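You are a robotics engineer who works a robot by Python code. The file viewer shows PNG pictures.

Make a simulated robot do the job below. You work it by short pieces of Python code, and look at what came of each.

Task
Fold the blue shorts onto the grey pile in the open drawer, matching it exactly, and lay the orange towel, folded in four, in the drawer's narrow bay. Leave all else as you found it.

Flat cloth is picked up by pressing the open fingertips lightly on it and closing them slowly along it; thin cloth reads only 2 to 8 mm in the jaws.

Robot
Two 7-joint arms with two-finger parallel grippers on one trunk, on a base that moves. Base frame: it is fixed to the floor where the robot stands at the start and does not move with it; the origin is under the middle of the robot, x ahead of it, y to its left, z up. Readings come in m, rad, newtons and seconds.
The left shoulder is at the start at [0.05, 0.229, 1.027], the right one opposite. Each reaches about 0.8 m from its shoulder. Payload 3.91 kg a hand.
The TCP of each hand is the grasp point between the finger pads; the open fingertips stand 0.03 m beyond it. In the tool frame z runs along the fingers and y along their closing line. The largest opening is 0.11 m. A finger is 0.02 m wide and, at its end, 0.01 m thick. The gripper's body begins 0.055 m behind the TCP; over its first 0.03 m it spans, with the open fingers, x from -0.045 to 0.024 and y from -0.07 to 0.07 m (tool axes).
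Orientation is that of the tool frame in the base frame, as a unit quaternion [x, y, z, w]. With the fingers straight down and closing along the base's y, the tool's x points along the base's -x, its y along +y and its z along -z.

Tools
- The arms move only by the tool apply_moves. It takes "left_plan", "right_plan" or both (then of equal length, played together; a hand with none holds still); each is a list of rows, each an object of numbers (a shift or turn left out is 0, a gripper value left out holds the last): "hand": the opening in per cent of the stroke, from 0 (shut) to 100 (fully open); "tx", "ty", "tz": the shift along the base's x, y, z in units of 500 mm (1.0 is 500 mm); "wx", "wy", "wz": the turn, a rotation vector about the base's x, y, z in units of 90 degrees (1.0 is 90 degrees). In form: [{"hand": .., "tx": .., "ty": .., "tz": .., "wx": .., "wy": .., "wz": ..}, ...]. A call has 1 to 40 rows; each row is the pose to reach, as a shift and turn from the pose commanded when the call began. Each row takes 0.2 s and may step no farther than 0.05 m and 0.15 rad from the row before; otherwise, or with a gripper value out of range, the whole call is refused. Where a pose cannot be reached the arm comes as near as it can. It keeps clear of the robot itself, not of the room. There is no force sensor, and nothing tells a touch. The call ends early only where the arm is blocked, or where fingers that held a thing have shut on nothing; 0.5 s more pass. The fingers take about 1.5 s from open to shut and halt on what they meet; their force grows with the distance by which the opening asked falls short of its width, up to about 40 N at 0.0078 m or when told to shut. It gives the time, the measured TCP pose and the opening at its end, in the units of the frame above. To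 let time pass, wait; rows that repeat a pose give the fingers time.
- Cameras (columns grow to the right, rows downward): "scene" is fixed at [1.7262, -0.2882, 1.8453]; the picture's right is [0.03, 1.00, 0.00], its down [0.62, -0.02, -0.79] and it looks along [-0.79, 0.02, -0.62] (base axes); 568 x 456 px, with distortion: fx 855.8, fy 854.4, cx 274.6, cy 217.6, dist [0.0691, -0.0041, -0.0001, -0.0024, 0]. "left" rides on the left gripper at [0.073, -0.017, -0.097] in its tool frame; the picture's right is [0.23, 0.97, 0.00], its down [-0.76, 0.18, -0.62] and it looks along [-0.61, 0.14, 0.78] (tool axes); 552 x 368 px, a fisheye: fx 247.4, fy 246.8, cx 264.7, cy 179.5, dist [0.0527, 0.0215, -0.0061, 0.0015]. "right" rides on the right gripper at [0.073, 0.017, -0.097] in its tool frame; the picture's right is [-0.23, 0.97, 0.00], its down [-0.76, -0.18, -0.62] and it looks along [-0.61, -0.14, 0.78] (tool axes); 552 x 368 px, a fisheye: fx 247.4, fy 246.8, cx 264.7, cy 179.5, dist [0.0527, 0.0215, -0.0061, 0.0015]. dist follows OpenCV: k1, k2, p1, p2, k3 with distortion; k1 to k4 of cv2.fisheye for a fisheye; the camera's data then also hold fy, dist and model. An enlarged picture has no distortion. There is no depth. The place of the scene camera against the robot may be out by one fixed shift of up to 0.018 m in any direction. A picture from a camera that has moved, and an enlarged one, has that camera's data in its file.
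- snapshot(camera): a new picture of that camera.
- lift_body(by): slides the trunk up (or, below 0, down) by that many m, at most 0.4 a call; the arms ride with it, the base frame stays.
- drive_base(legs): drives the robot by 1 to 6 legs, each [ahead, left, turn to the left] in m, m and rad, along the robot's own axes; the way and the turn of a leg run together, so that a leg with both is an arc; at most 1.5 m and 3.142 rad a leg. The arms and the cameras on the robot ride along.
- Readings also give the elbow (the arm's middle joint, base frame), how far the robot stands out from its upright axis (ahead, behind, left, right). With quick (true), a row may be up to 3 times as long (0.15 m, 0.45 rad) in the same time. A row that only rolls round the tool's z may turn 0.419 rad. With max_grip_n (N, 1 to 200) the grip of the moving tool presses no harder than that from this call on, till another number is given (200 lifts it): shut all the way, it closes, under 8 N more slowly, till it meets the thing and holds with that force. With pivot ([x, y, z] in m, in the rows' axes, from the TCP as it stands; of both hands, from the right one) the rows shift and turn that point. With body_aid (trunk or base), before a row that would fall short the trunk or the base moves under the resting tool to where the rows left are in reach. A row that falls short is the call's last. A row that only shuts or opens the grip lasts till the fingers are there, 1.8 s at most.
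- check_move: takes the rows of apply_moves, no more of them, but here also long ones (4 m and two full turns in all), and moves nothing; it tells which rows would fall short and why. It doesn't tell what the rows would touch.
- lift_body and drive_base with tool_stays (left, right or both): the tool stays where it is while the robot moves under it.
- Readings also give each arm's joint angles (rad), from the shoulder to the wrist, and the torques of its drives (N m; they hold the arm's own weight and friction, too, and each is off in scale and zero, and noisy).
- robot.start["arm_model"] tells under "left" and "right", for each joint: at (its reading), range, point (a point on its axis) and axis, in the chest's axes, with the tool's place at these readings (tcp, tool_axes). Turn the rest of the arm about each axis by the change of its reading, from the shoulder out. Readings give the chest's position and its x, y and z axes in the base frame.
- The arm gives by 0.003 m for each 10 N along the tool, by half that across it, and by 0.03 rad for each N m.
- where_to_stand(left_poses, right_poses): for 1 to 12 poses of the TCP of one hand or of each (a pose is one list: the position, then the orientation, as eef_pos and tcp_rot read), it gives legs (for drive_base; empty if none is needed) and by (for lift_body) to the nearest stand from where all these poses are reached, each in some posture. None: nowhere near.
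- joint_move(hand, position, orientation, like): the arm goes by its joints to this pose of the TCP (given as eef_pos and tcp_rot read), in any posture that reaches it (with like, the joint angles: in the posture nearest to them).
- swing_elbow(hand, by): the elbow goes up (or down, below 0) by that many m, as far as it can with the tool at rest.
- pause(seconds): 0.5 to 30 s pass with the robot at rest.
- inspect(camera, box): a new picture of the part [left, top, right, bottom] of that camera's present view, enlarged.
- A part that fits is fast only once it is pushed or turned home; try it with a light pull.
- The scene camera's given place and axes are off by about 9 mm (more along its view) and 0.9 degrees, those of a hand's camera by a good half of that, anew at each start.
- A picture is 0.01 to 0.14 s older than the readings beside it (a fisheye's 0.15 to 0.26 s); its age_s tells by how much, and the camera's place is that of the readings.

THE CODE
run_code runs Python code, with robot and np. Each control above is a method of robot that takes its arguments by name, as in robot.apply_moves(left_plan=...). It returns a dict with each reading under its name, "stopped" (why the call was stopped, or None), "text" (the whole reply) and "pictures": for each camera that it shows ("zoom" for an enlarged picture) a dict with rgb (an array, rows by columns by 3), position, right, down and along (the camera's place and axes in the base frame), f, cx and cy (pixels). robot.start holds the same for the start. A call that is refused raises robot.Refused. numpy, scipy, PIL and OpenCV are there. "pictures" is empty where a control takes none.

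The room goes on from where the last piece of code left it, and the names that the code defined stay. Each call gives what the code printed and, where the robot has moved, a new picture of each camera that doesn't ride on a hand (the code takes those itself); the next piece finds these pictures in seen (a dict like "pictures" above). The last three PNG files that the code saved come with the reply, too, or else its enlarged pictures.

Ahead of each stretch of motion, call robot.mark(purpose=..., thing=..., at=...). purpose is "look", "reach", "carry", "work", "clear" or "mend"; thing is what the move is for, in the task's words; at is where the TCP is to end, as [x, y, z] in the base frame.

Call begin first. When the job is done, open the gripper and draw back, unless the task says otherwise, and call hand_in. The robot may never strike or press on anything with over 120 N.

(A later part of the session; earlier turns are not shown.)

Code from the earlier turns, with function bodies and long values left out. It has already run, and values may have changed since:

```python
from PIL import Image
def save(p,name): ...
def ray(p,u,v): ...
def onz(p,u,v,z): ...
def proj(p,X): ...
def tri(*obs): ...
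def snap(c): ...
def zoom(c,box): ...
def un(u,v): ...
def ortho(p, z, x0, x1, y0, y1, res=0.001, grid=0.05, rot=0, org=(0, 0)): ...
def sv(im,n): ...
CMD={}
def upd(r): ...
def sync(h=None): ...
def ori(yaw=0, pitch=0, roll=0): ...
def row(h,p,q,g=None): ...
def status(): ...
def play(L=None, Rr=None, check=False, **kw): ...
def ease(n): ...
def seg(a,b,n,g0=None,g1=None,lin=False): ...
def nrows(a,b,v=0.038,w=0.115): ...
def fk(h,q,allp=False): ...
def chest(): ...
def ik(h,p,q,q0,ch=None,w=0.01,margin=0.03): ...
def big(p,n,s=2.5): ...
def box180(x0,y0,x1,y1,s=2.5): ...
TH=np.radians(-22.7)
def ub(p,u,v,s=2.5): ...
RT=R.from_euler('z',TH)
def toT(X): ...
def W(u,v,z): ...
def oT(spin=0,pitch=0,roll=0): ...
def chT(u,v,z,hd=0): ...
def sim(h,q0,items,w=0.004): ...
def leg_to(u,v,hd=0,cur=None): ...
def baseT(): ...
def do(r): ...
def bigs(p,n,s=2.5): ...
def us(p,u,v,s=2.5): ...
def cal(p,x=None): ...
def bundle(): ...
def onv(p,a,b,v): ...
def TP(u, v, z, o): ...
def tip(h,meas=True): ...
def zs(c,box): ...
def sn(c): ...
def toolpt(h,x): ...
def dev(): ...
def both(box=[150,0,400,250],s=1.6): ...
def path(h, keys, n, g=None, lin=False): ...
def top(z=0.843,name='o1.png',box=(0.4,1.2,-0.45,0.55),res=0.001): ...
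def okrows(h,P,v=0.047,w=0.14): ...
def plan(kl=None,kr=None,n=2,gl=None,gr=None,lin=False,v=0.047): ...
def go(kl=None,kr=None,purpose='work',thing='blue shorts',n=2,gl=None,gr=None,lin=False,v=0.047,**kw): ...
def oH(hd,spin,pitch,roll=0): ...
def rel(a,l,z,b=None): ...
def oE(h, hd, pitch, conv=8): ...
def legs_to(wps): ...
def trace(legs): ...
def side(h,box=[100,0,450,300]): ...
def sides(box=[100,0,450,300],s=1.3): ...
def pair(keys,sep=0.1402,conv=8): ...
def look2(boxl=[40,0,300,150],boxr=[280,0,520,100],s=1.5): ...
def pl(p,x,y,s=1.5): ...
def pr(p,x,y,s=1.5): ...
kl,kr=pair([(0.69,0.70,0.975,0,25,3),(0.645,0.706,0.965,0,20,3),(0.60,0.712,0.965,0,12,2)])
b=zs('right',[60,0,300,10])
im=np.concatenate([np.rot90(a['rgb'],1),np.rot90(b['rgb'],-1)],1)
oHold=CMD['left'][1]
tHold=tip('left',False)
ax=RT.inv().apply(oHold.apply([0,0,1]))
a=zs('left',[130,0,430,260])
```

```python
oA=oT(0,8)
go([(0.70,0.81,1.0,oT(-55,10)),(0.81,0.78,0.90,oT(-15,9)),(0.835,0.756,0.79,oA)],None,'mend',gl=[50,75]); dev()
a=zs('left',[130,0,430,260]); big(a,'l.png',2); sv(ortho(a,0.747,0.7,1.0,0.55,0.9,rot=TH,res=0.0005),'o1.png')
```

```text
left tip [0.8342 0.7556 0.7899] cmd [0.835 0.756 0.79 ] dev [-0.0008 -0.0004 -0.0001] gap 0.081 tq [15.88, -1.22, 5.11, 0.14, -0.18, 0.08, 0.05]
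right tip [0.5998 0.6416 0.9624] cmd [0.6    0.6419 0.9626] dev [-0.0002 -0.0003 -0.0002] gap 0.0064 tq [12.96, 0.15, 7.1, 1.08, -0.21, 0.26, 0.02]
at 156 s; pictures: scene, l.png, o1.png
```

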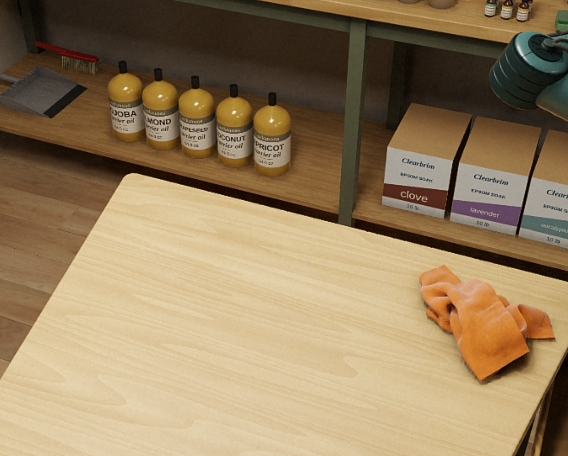

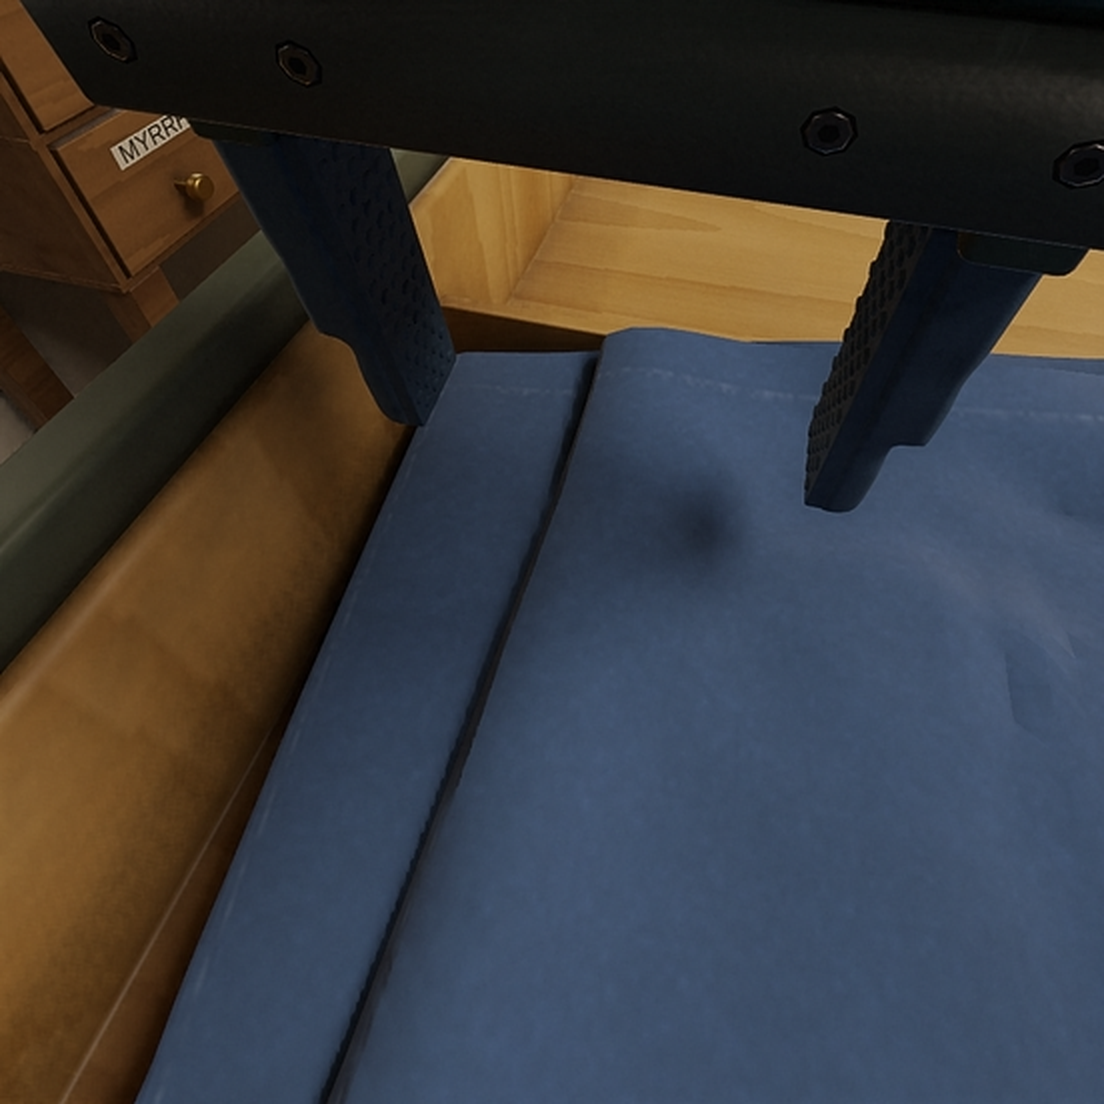

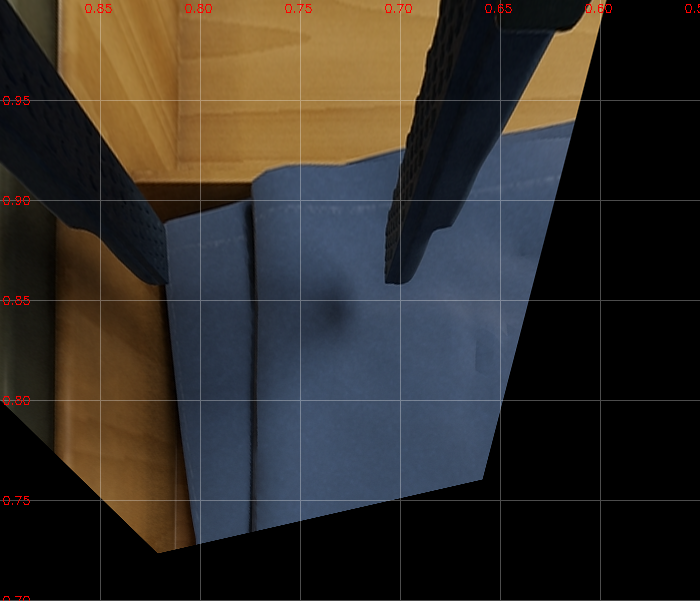

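```python
oA=oT(0,8,-2.5)
print((RT.inv().apply(oA.apply([0,0.04,0]))).round(4))
go([(0.832,0.7555,0.752,oA)],None,'mend',n=4); dev()
a=zs('left',[130,0,430,260]); big(a,'l.png',1.6)
```

```text
[ 0.      0.04   -0.0017]
left tip [0.8313 0.756  0.7524] cmd [0.832  0.7555 0.752 ] dev [-0.0007  0.0005  0.0004] gap 0.081 tq [14.32, -1.8, 5.19, 1.49, -0.04, 0.21, 0.03]
right tip [0.5997 0.6416 0.9625] cmd [0.6    0.6419 0.9626] dev [-0.0003 -0.0003 -0.0001] gap 0.0064 tq [12.31, -0.46, 6.96, 1.33, -0.3, 0.25, 0.03]
at 157 s; pictures: scene, l.png
```

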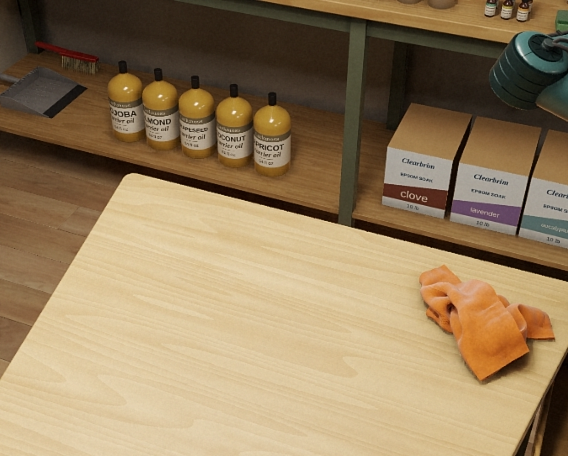

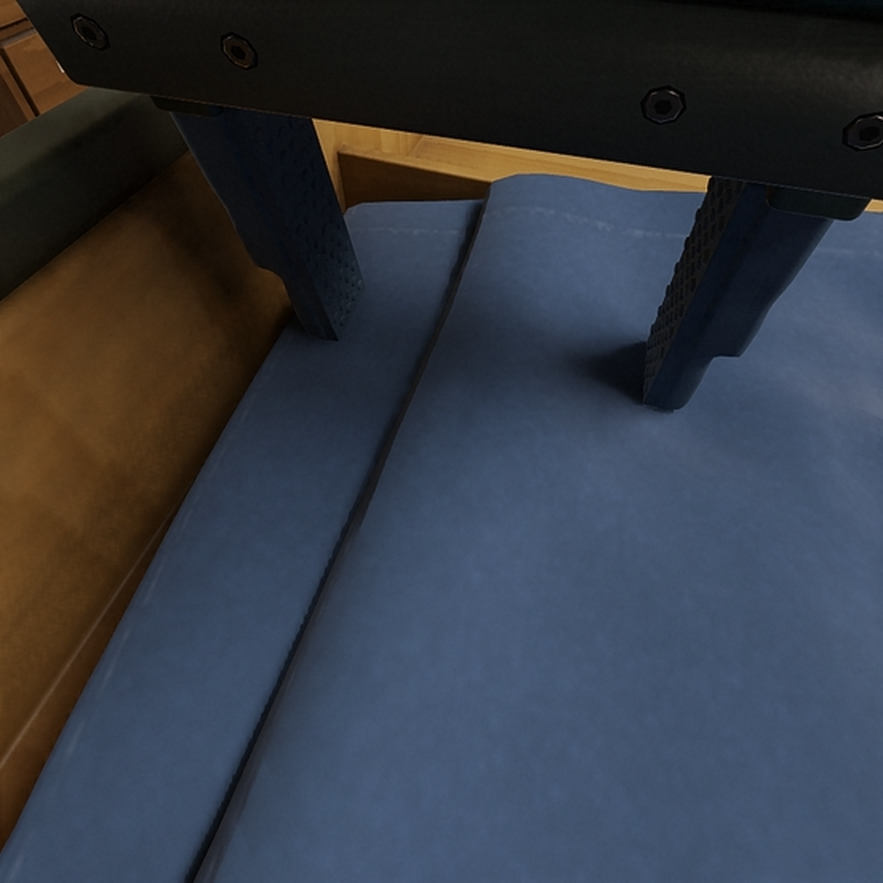

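```python
go([(0.832,0.7555,0.748,oA)],None,'mend',n=2); dev()
```

```text
left tip [0.8315 0.7555 0.7481] cmd [0.832  0.7555 0.748 ] dev [-0.0005  0.      0.0001] gap 0.081 tq [13.99, -2.58, 4.45, -0.06, -0.01, 0.16, -0.13]
right tip [0.5997 0.6416 0.9624] cmd [0.6    0.6419 0.9626] dev [-0.0003 -0.0003 -0.0002] gap 0.0064 tq [12.61, -0.23, 7.11, 1.4, -0.24, 0.23, -0.04]
at 158 s; pictures: scene
```

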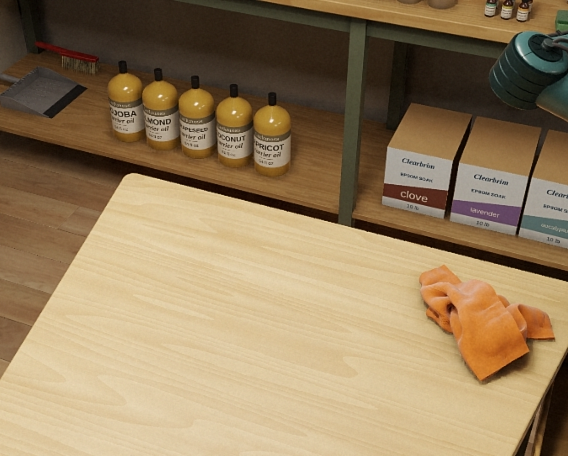

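```python
go([(0.832,0.7555,0.744,oA)],None,'mend',n=2); dev(); a=zs('left',[130,0,430,260]); big(a,'l.png',1.6)
```

```text
left tip [0.8315 0.7556 0.7451] cmd [0.832  0.7555 0.744 ] dev [-0.0005  0.0001  0.0011] gap 0.081 tq [13.38, -2.01, 4.31, 0.36, -0.02, 0.1, -0.04]
right tip [0.5997 0.6415 0.9625] cmd [0.6    0.6419 0.9626] dev [-0.0003 -0.0004 -0.0001] gap 0.0064 tq [12.35, -0.45, 6.99, 1.2, -0.3, 0.21, -0.04]
at 160 s; pictures: scene, l.png
```

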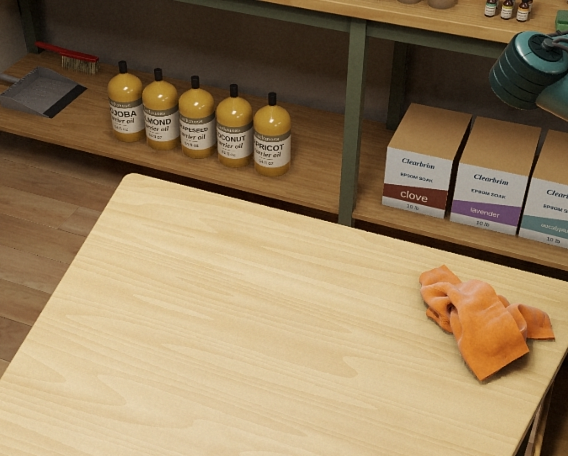

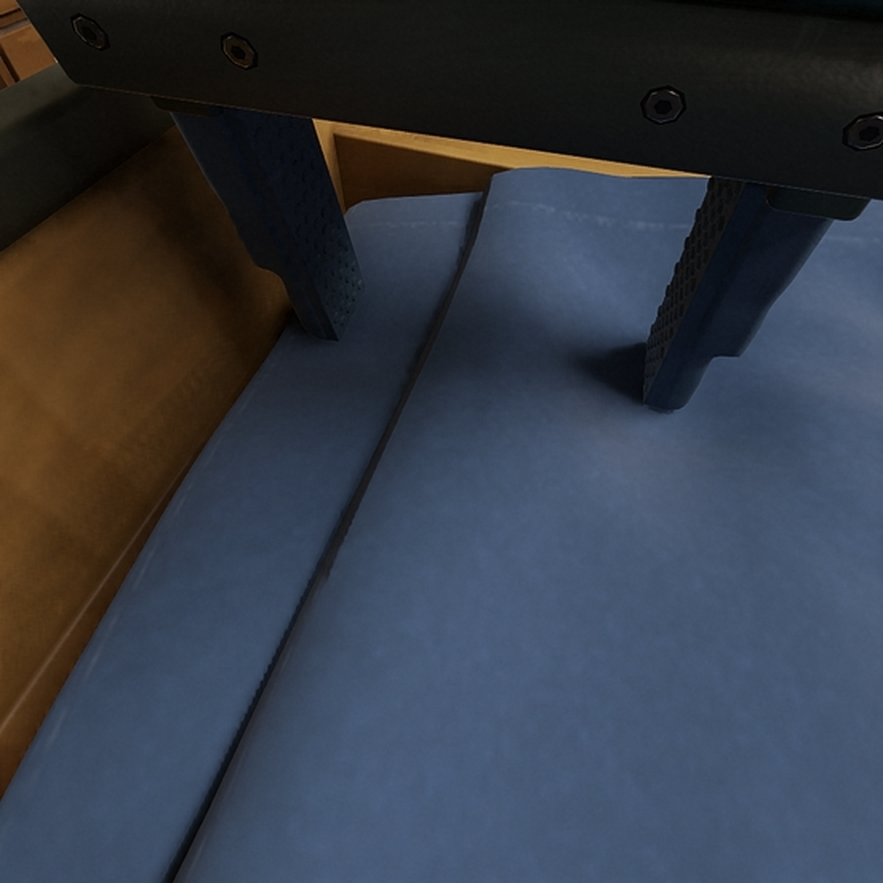

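```python
go([(0.832,0.7715,0.7432,oA)],None,'mend',n=6,gl=[74,45],lin=True); dev(); a=zs('left',[130,0,430,260]); big(a,'l.png',1.6)
b=zs('right',[60,0,300,10]); Image.fromarray(np.rot90(b['rgb'],-1)).resize((900,900),Image.LANCZOS).save('r.png')
```

```text
left tip [0.8315 0.7713 0.7441] cmd [0.832  0.7715 0.7432] dev [-0.0005 -0.0002  0.0009] gap 0.049 tq [14.8, -0.13, 4.24, -0.29, -0.18, -0.12, -0.02]
right tip [0.5997 0.6416 0.9624] cmd [0.6    0.6419 0.9626] dev [-0.0003 -0.0003 -0.0002] gap 0.0064 tq [12.84, -0.04, 7.03, 1.47, -0.2, 0.19, 0.02]
at 163 s; pictures: scene, l.png, r.png
```

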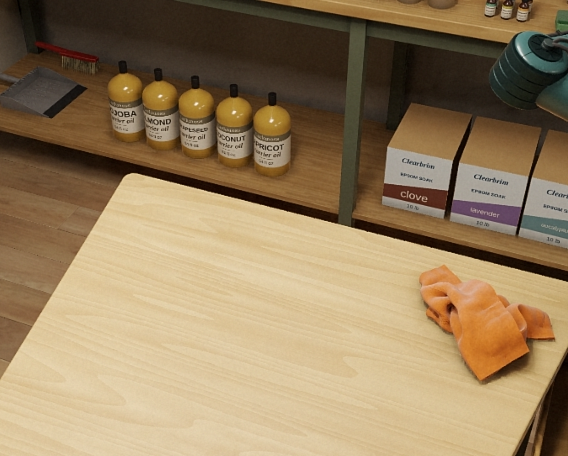

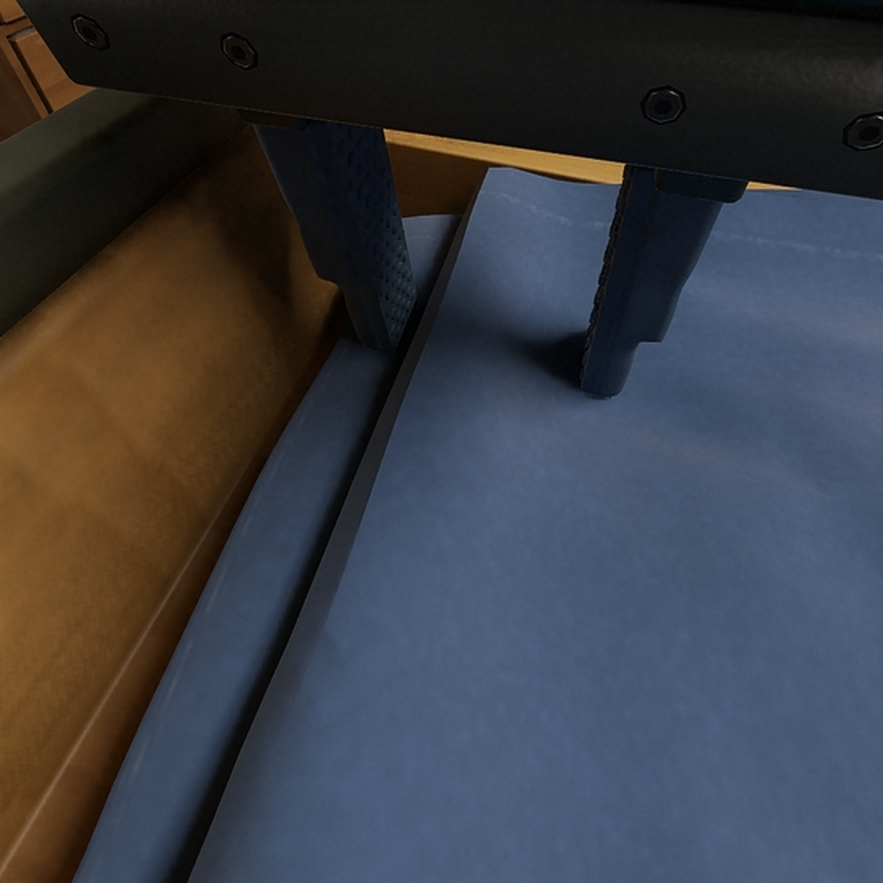

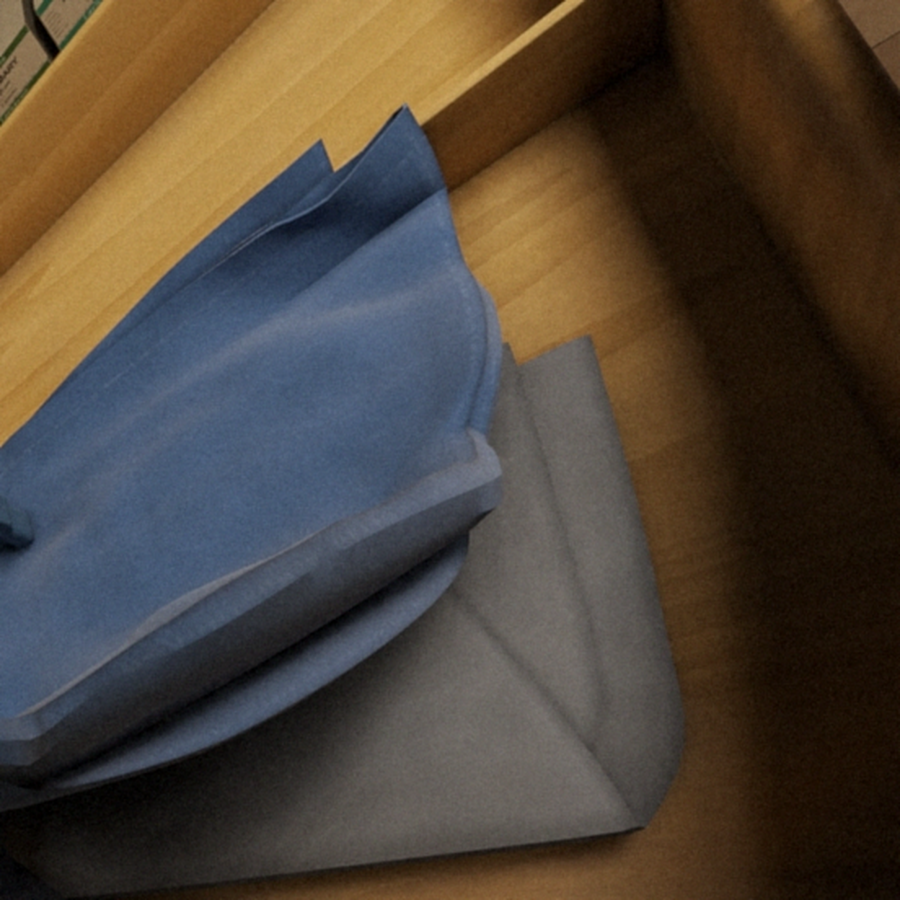

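```python
go([(0.832,0.746,0.7425,oT(-6,8,-2.5))],None,'mend',n=6,lin=True); dev(); a=zs('left',[130,0,430,260]); big(a,'l.png',1.6)
b=zs('right',[60,0,300,10]); Image.fromarray(np.rot90(b['rgb'],-1)).resize((900,900),Image.LANCZOS).save('r.png')
```

```text
left tip [0.8315 0.746  0.7431] cmd [0.832  0.746  0.7425] dev [-0.0005  0.      0.0006] gap 0.0488 tq [13.79, -3.42, 4.2, 0.52, 0.0, 0.25, 0.0]
right tip [0.5997 0.6418 0.9624] cmd [0.6    0.6419 0.9626] dev [-0.0003 -0.0001 -0.0002] gap 0.0064 tq [12.77, -0.45, 6.98, 1.36, -0.12, 0.18, 0.02]
at 167 s; pictures: scene, l.png, r.png
```

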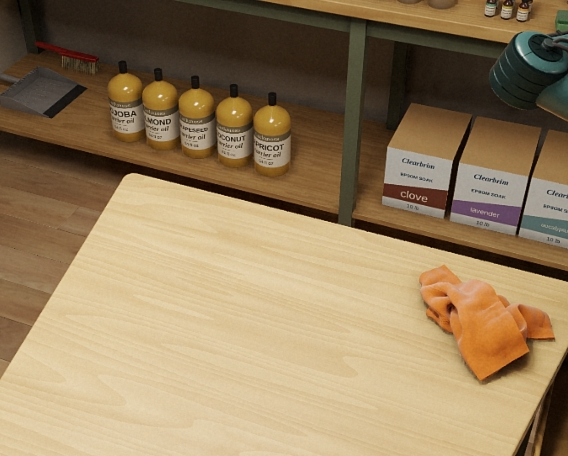

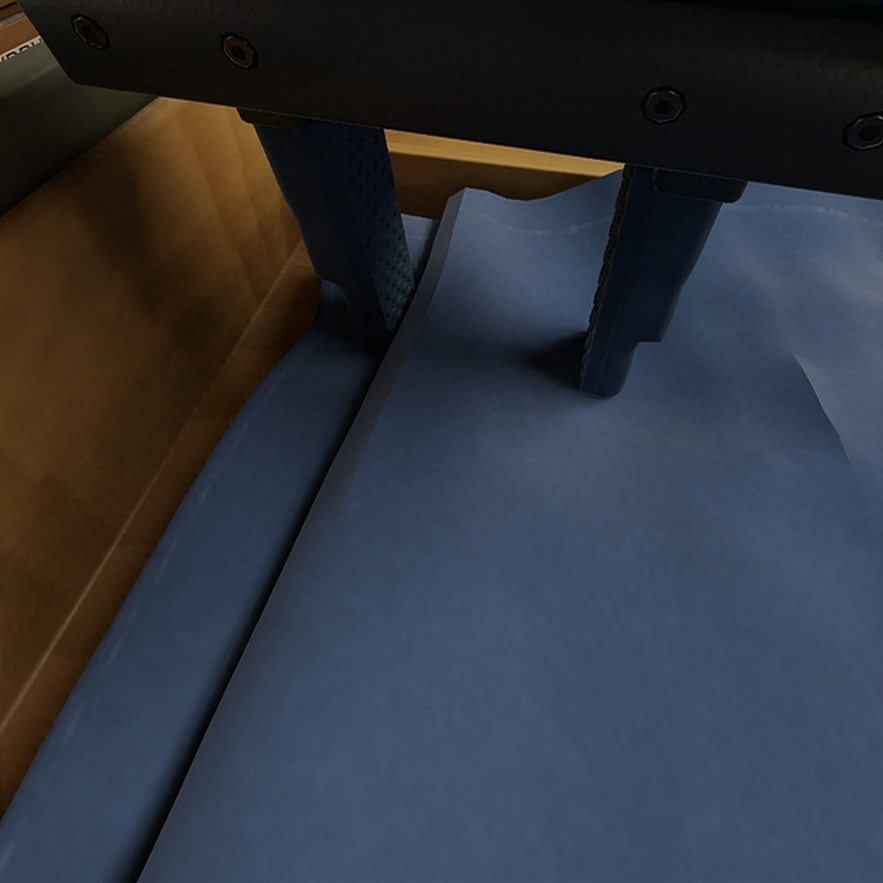

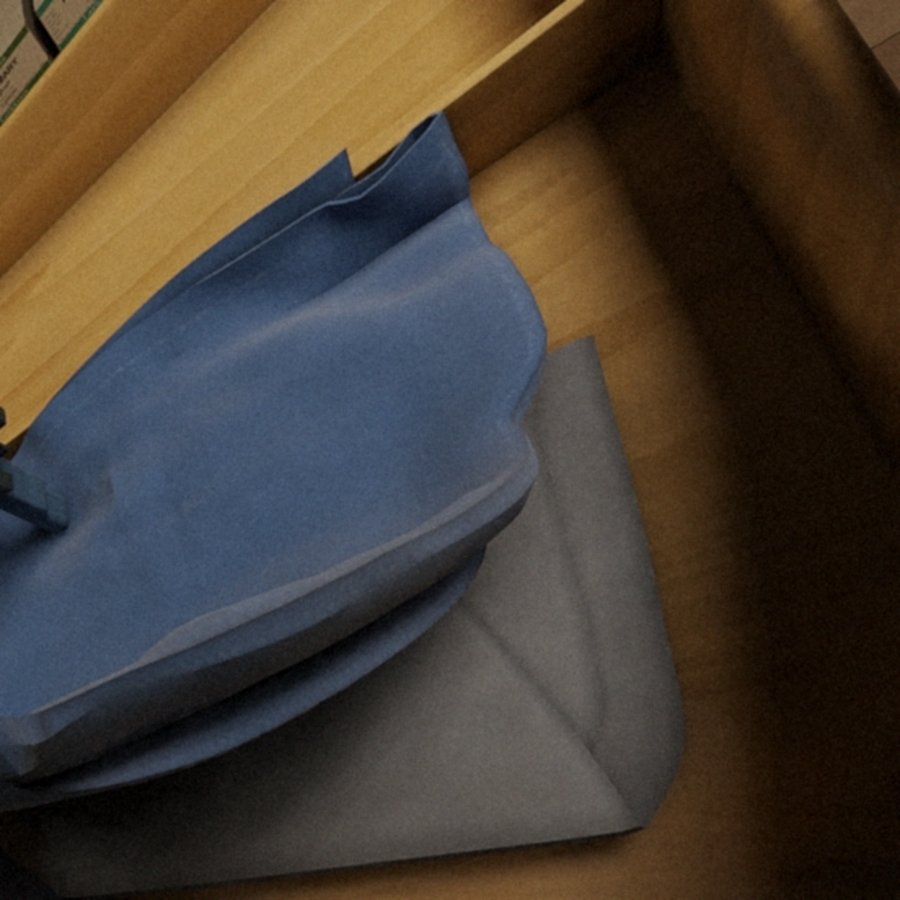

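```python
go([(0.828,0.75,0.80,oT(-10,8,-2)),(0.76,0.79,0.93,oT(-45,8)),(0.60,0.80,1.02,oE('left',0,5))],None,'reach',gl=[45,60,75,75]); dev()
a=zs('left',[100,0,400,240]); Image.fromarray(np.rot90(a['rgb'],1)).resize((1104,1104),Image.LANCZOS).save('l.png')
b=zs('right',[200,30,450,260]); Image.fromarray(np.rot90(b['rgb'],-1)).resize((1104,1104),Image.LANCZOS).save('r.png')
sv(ortho(a,0.747,0.5,1.0,0.45,0.9,rot=TH,res=0.0006),'o1.png')
```

```text
left tip [0.5997 0.8    1.0203] cmd [0.6  0.8  1.02] dev [-0.0003  0.      0.0003] gap 0.0828 tq [11.33, -0.01, 5.81, -0.22, -0.01, 0.19, -0.11]
right tip [0.5998 0.6415 0.9623] cmd [0.6    0.6419 0.9626] dev [-0.0002 -0.0004 -0.0003] gap 0.0064 tq [13.21, -0.17, 7.05, 1.55, -0.21, 0.21, -0.05]
at 174 s; pictures: scene, l.png, r.png, o1.png
```

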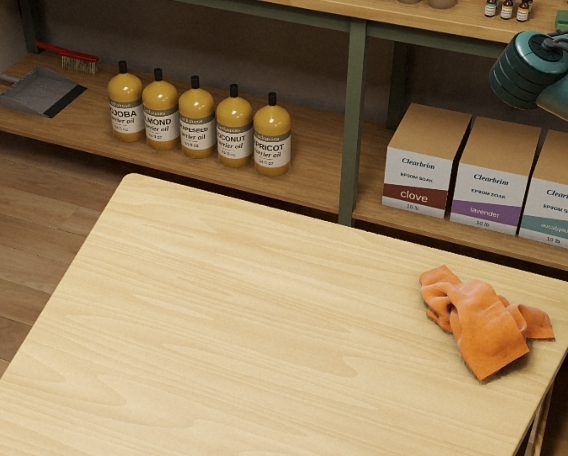

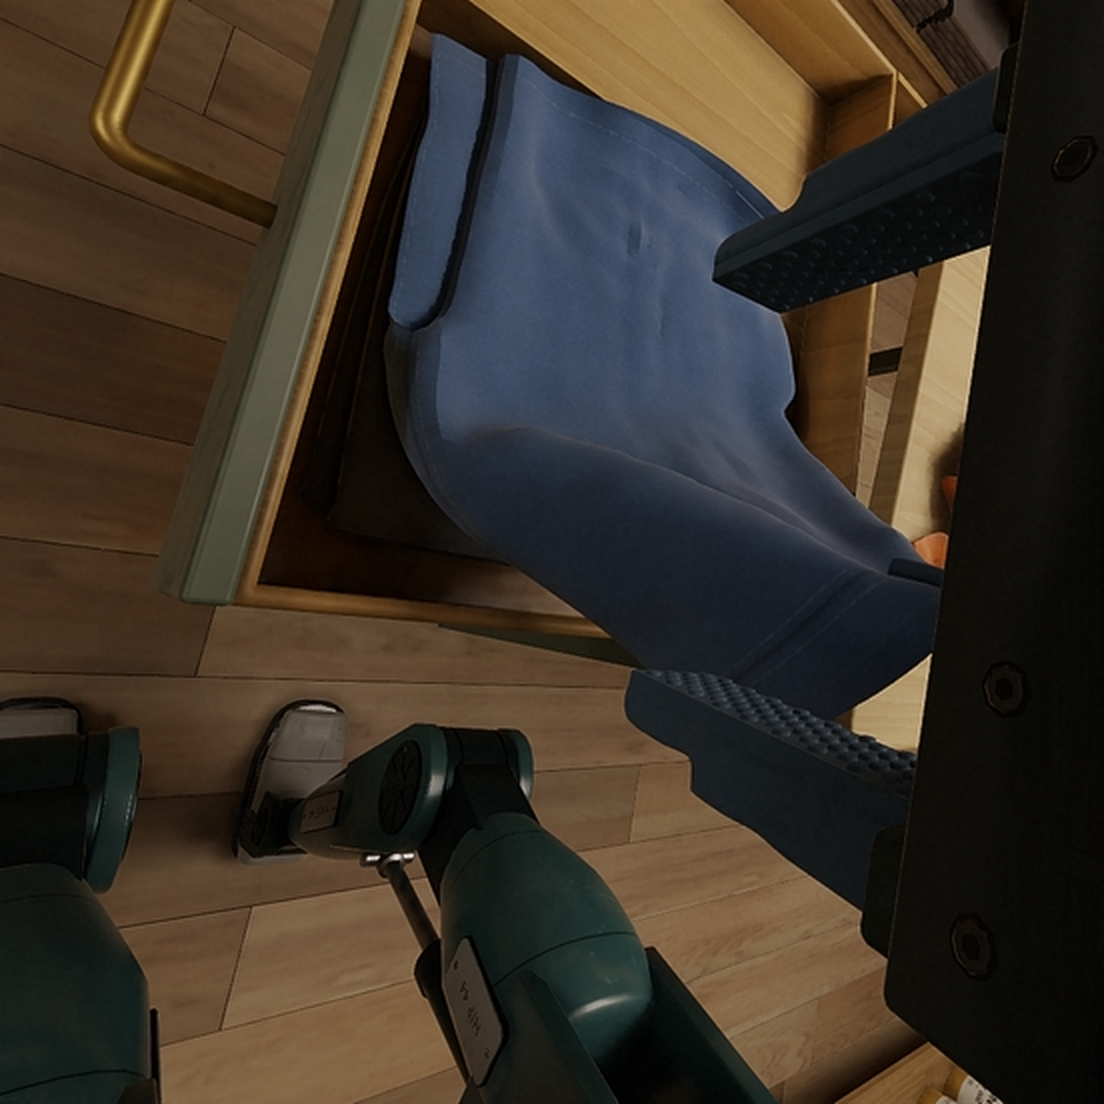

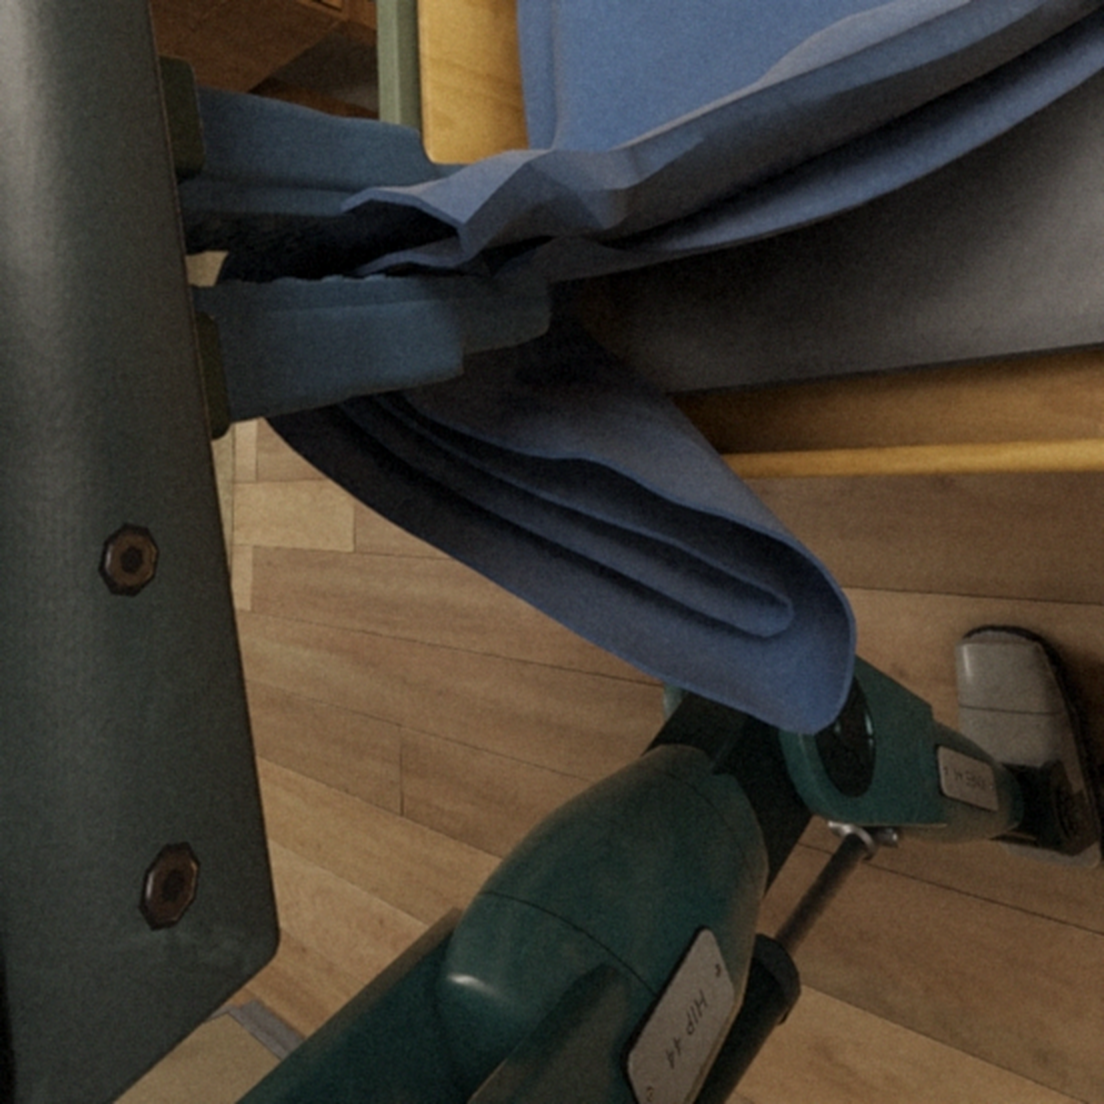

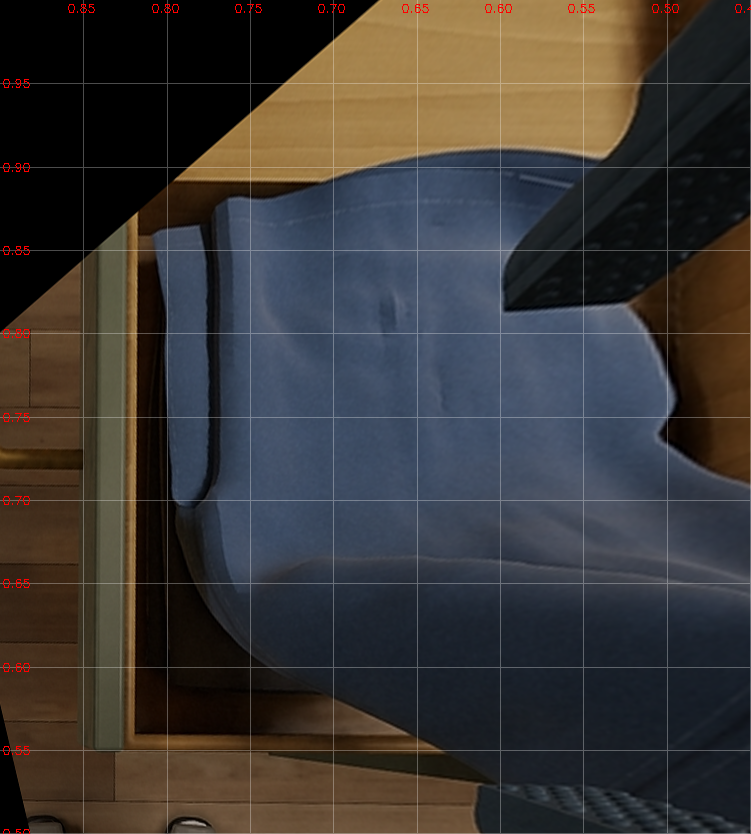

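```python
def pr1(p,x,y,s=2): x=(x+0.5)/s-0.5; y=(y+0.5)/s-0.5; return (p,y,551-x)
def pl1(p,x,y,s=2): x=(x+0.5)/s-0.5; y=(y+0.5)/s-0.5; return (p,551-y,x)
gtop=W(*tip('right'))-0.045*CMD['right'][1].apply([0,0,1])
def sph(ob,c,r):
    o,d=ray(*ob); b_=np.dot(o-c,d); disc=b_*b_-np.dot(o-c,o-c)+r*r
    return toT(o+d*(-b_+np.sqrt(max(disc,0))))
for r_ in [0.145,0.155,0.165]: print(sph(pr1(b,835,715),gtop,r_))
# waistband edge seen by the left camera against the plane through the right camera's edge rays
o,d1=ray(*pr1(b,400,525)); _,d2=ray(*pr1(b,780,728)); nrm=np.cross(d1,d2)
for xy in [(930,655),(880,692),(845,713)]:
    oo,dd=ray(*pl1(a,*xy)); print(toT(oo+dd*np.dot(o-oo,nrm)/np.dot(dd,nrm)))
print(toT(gtop))
```

```text
[0.5165 0.6375 0.881 ]
[0.5142 0.6422 0.871 ]
[0.512  0.6467 0.8611]
[0.5657 0.6636 0.9964]
[0.5483 0.6493 0.9663]
[0.5362 0.6413 0.9439]
[0.5905 0.6337 1.0056]
at 174 s; pictures: none, as the robot has not moved
```

```python
robot.mark(purpose='carry',thing='blue shorts',at=list(W(0.515,0.642,0.99)))
do(robot.drive_base(legs=[[-0.08,0,0]])); print(baseT()); dev()
a=zs('left',[200,0,440,160]); Image.fromarray(np.rot90(a['rgb'],1)).resize((1104,1104),Image.LANCZOS).save('l.png')
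b=zs('right',[60,0,300,10]); Image.fromarray(np.rot90(b['rgb'],-1)).resize((900,900),Image.LANCZOS).save('r.png')
sv(np.concatenate([ortho(a,0.747,0.5,1.0,0.45,0.9,rot=TH,res=0.0007),ortho(b,0.747,0.5,1.0,0.45,0.9,rot=TH,res=0.0007)],1),'o1.png')
```

```text
(array([0.2274, 0.7328]), np.float64(-0.1))
left tip [0.5178 0.8004 1.0202] cmd [0.5178 0.8004 1.0202] dev [0. 0. 0.] gap 0.0828 tq [9.91, -0.35, 4.92, -0.6, -0.12, 0.11, 0.04]
right tip [0.5181 0.6423 0.9629] cmd [0.5181 0.6423 0.9629] dev [0. 0. 0.] gap 0.0064 tq [12.86, -0.6, 7.36, 1.31, -0.3, 0.22, 0.01]
at 177 s; pictures: scene, l.png, r.png, o1.png
```

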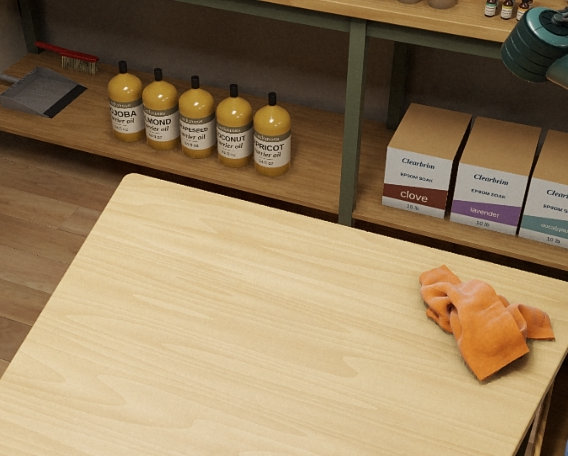

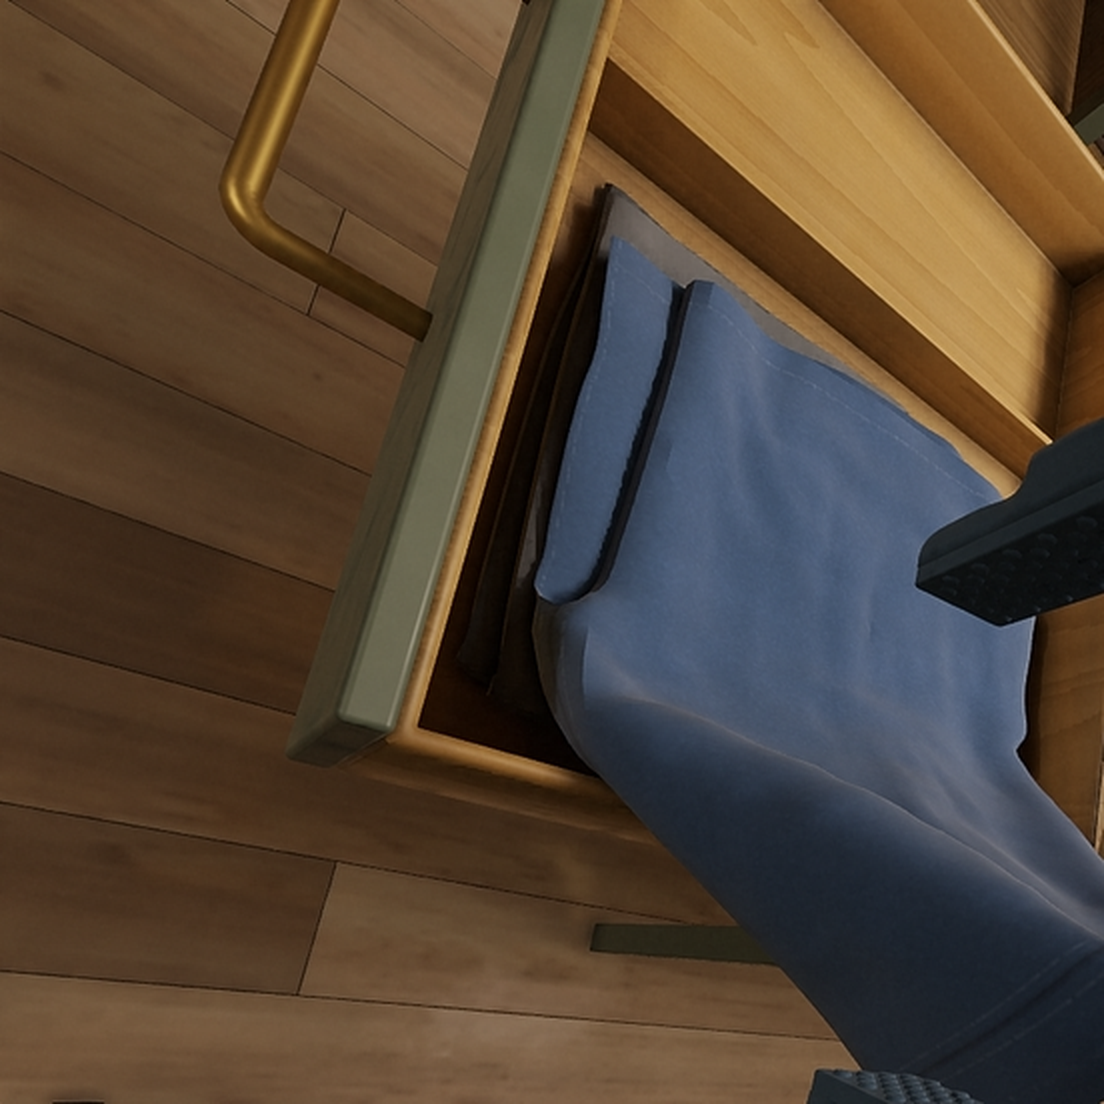

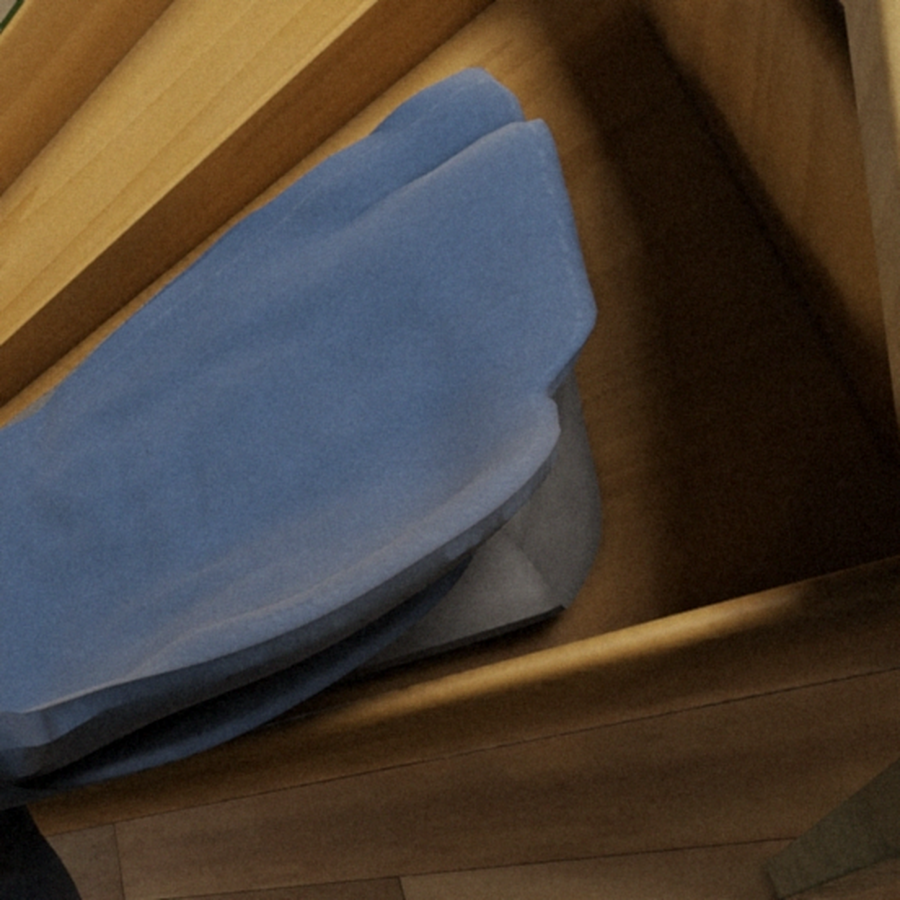

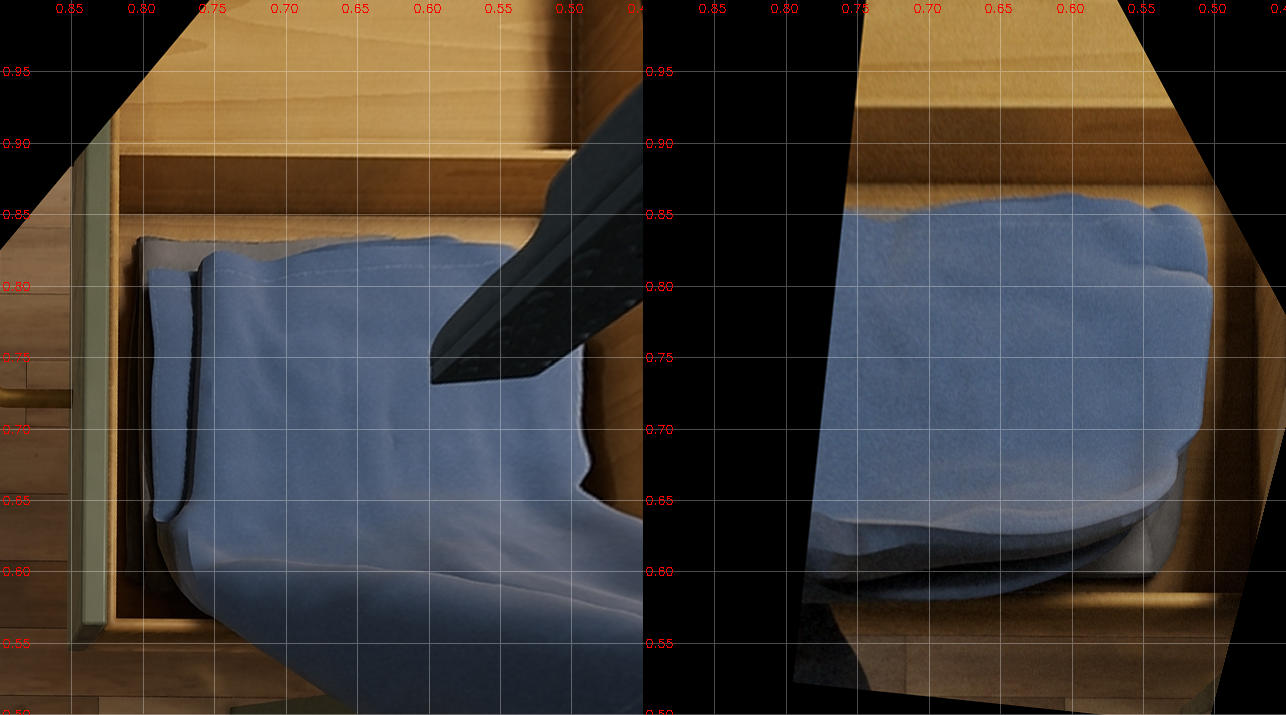

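```python
go(None,[(0.512,0.645,1.012,oE('right',0,8))],'carry',n=4); dev()
def pileview(zz=0.745,bl=[200,0,440,160],br=[60,0,300,10]):
    a=zs('left',bl); b=zs('right',br)
    im=np.concatenate([np.rot90(a['rgb'],1),np.rot90(b['rgb'],-1)],1); Image.fromarray(im).resize((1656,828),Image.LANCZOS).save('both.png')
    sv(np.concatenate([ortho(a,zz,0.5,1.0,0.45,0.9,rot=TH,res=0.0007),ortho(b,zz,0.5,1.0,0.45,0.9,rot=TH,res=0.0007)],1),'o1.png'); return a,b
a,b=pileview(0.74)
```

```text
left tip [0.5178 0.8006 1.0199] cmd [0.5178 0.8004 1.0202] dev [ 0.      0.0002 -0.0003] gap 0.0828 tq [10.08, -0.66, 5.32, -0.62, -0.06, 0.09, -0.04]
right tip [0.5119 0.6449 1.0127] cmd [0.512 0.645 1.012] dev [-0.0001 -0.0001  0.0007] gap 0.0064 tq [12.42, -0.23, 7.22, 0.49, -0.19, 0.24, 0.0]
at 180 s; pictures: scene, both.png, o1.png
```

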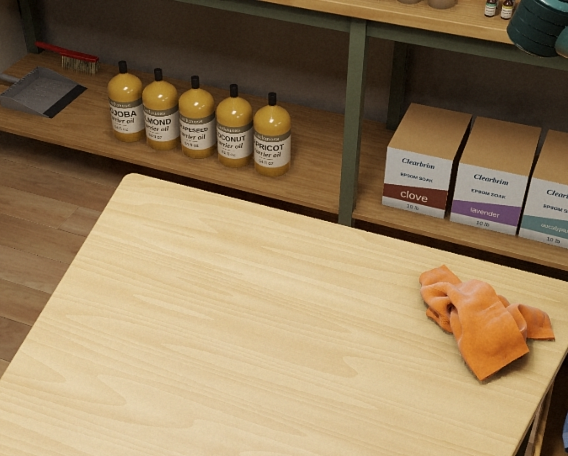

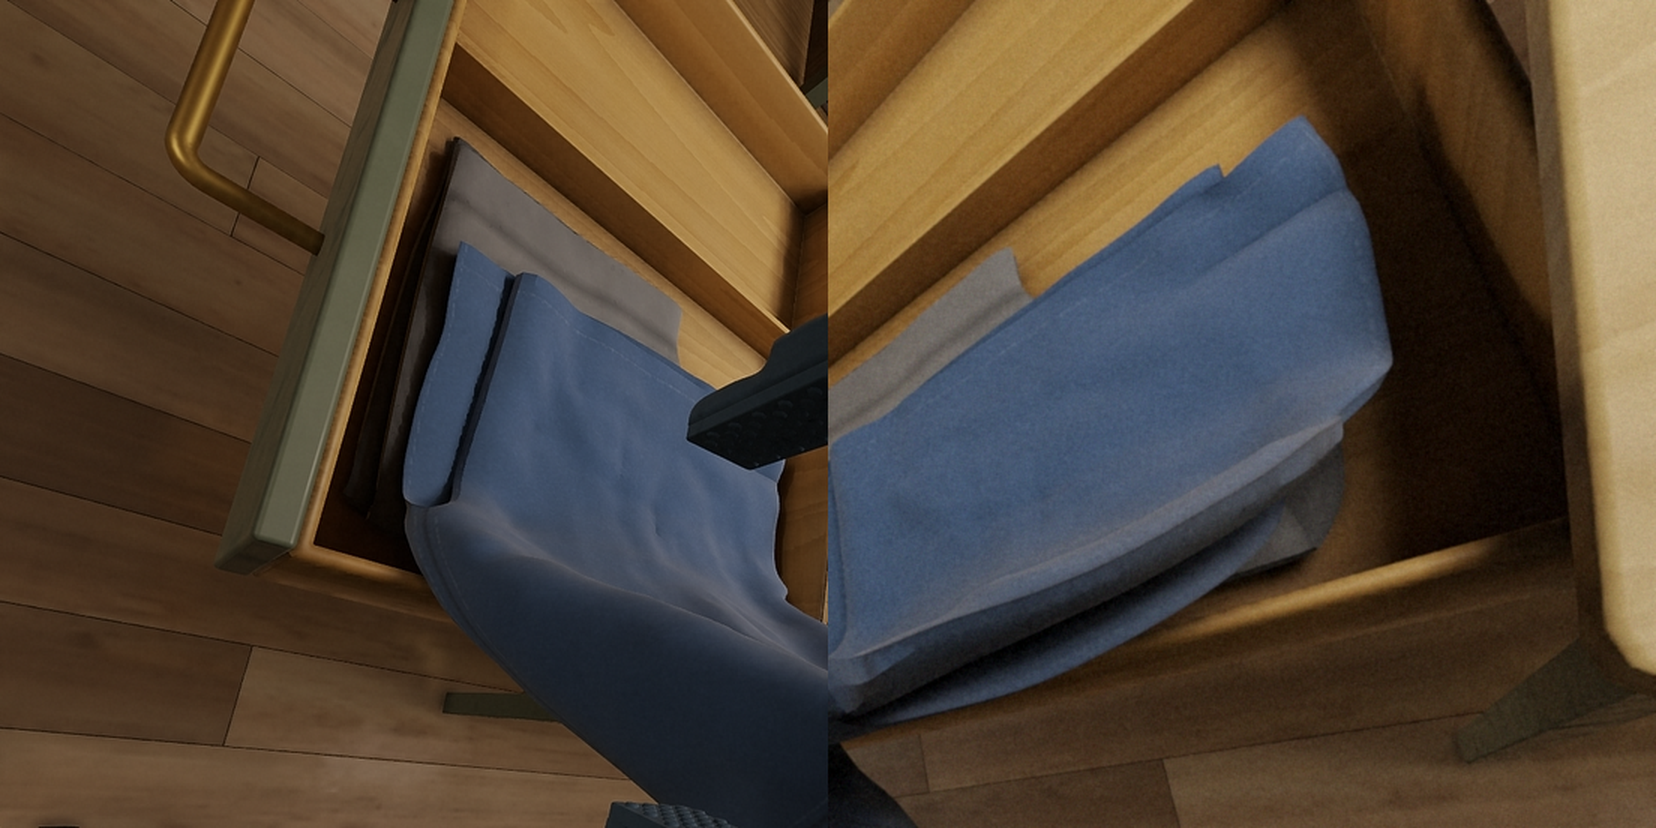

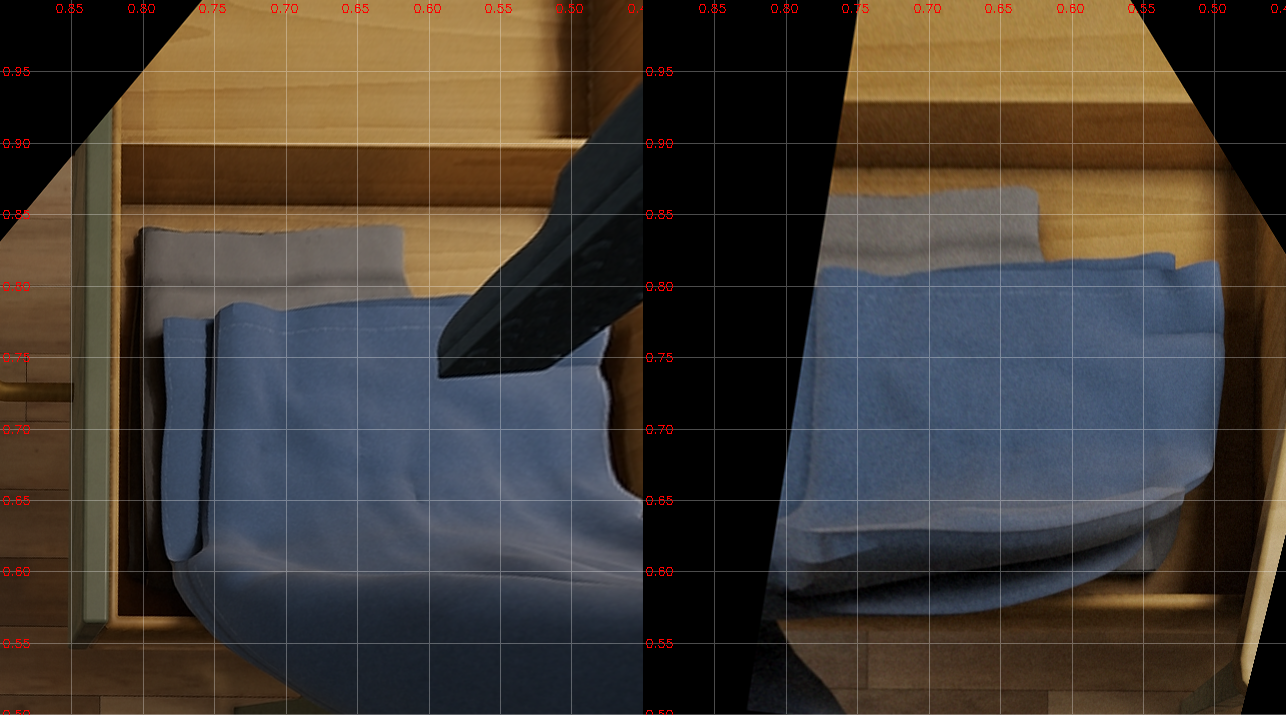

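```python
go([(0.52,0.86,1.07,oE('left',0,8))],[(0.525,0.648,1.012,oE('right',0,6)),(0.58,0.65,0.98,oE('right',0,0)),(0.64,0.648,0.955,oE('right',-4,-10)),(0.685,0.645,0.925,oE('right',-8,-20))],'work',v=0.03); dev()
a,b=pileview(0.745,bl=[130,0,420,160],br=[130,0,430,200])
```

```text
left tip [0.5202 0.8598 1.0693] cmd [0.52 0.86 1.07] dev [ 0.0002 -0.0002 -0.0007] gap 0.0828 tq [9.06, -1.77, 4.47, -1.92, -0.08, 0.07, -0.09]
right tip [0.6844 0.6452 0.9246] cmd [0.685 0.645 0.925] dev [-0.0006  0.0002 -0.0004] gap 0.0064 tq [20.69, 0.59, 8.72, 0.1, 0.49, 0.03, 0.02]
at 185 s; pictures: scene, both.png, o1.png
```

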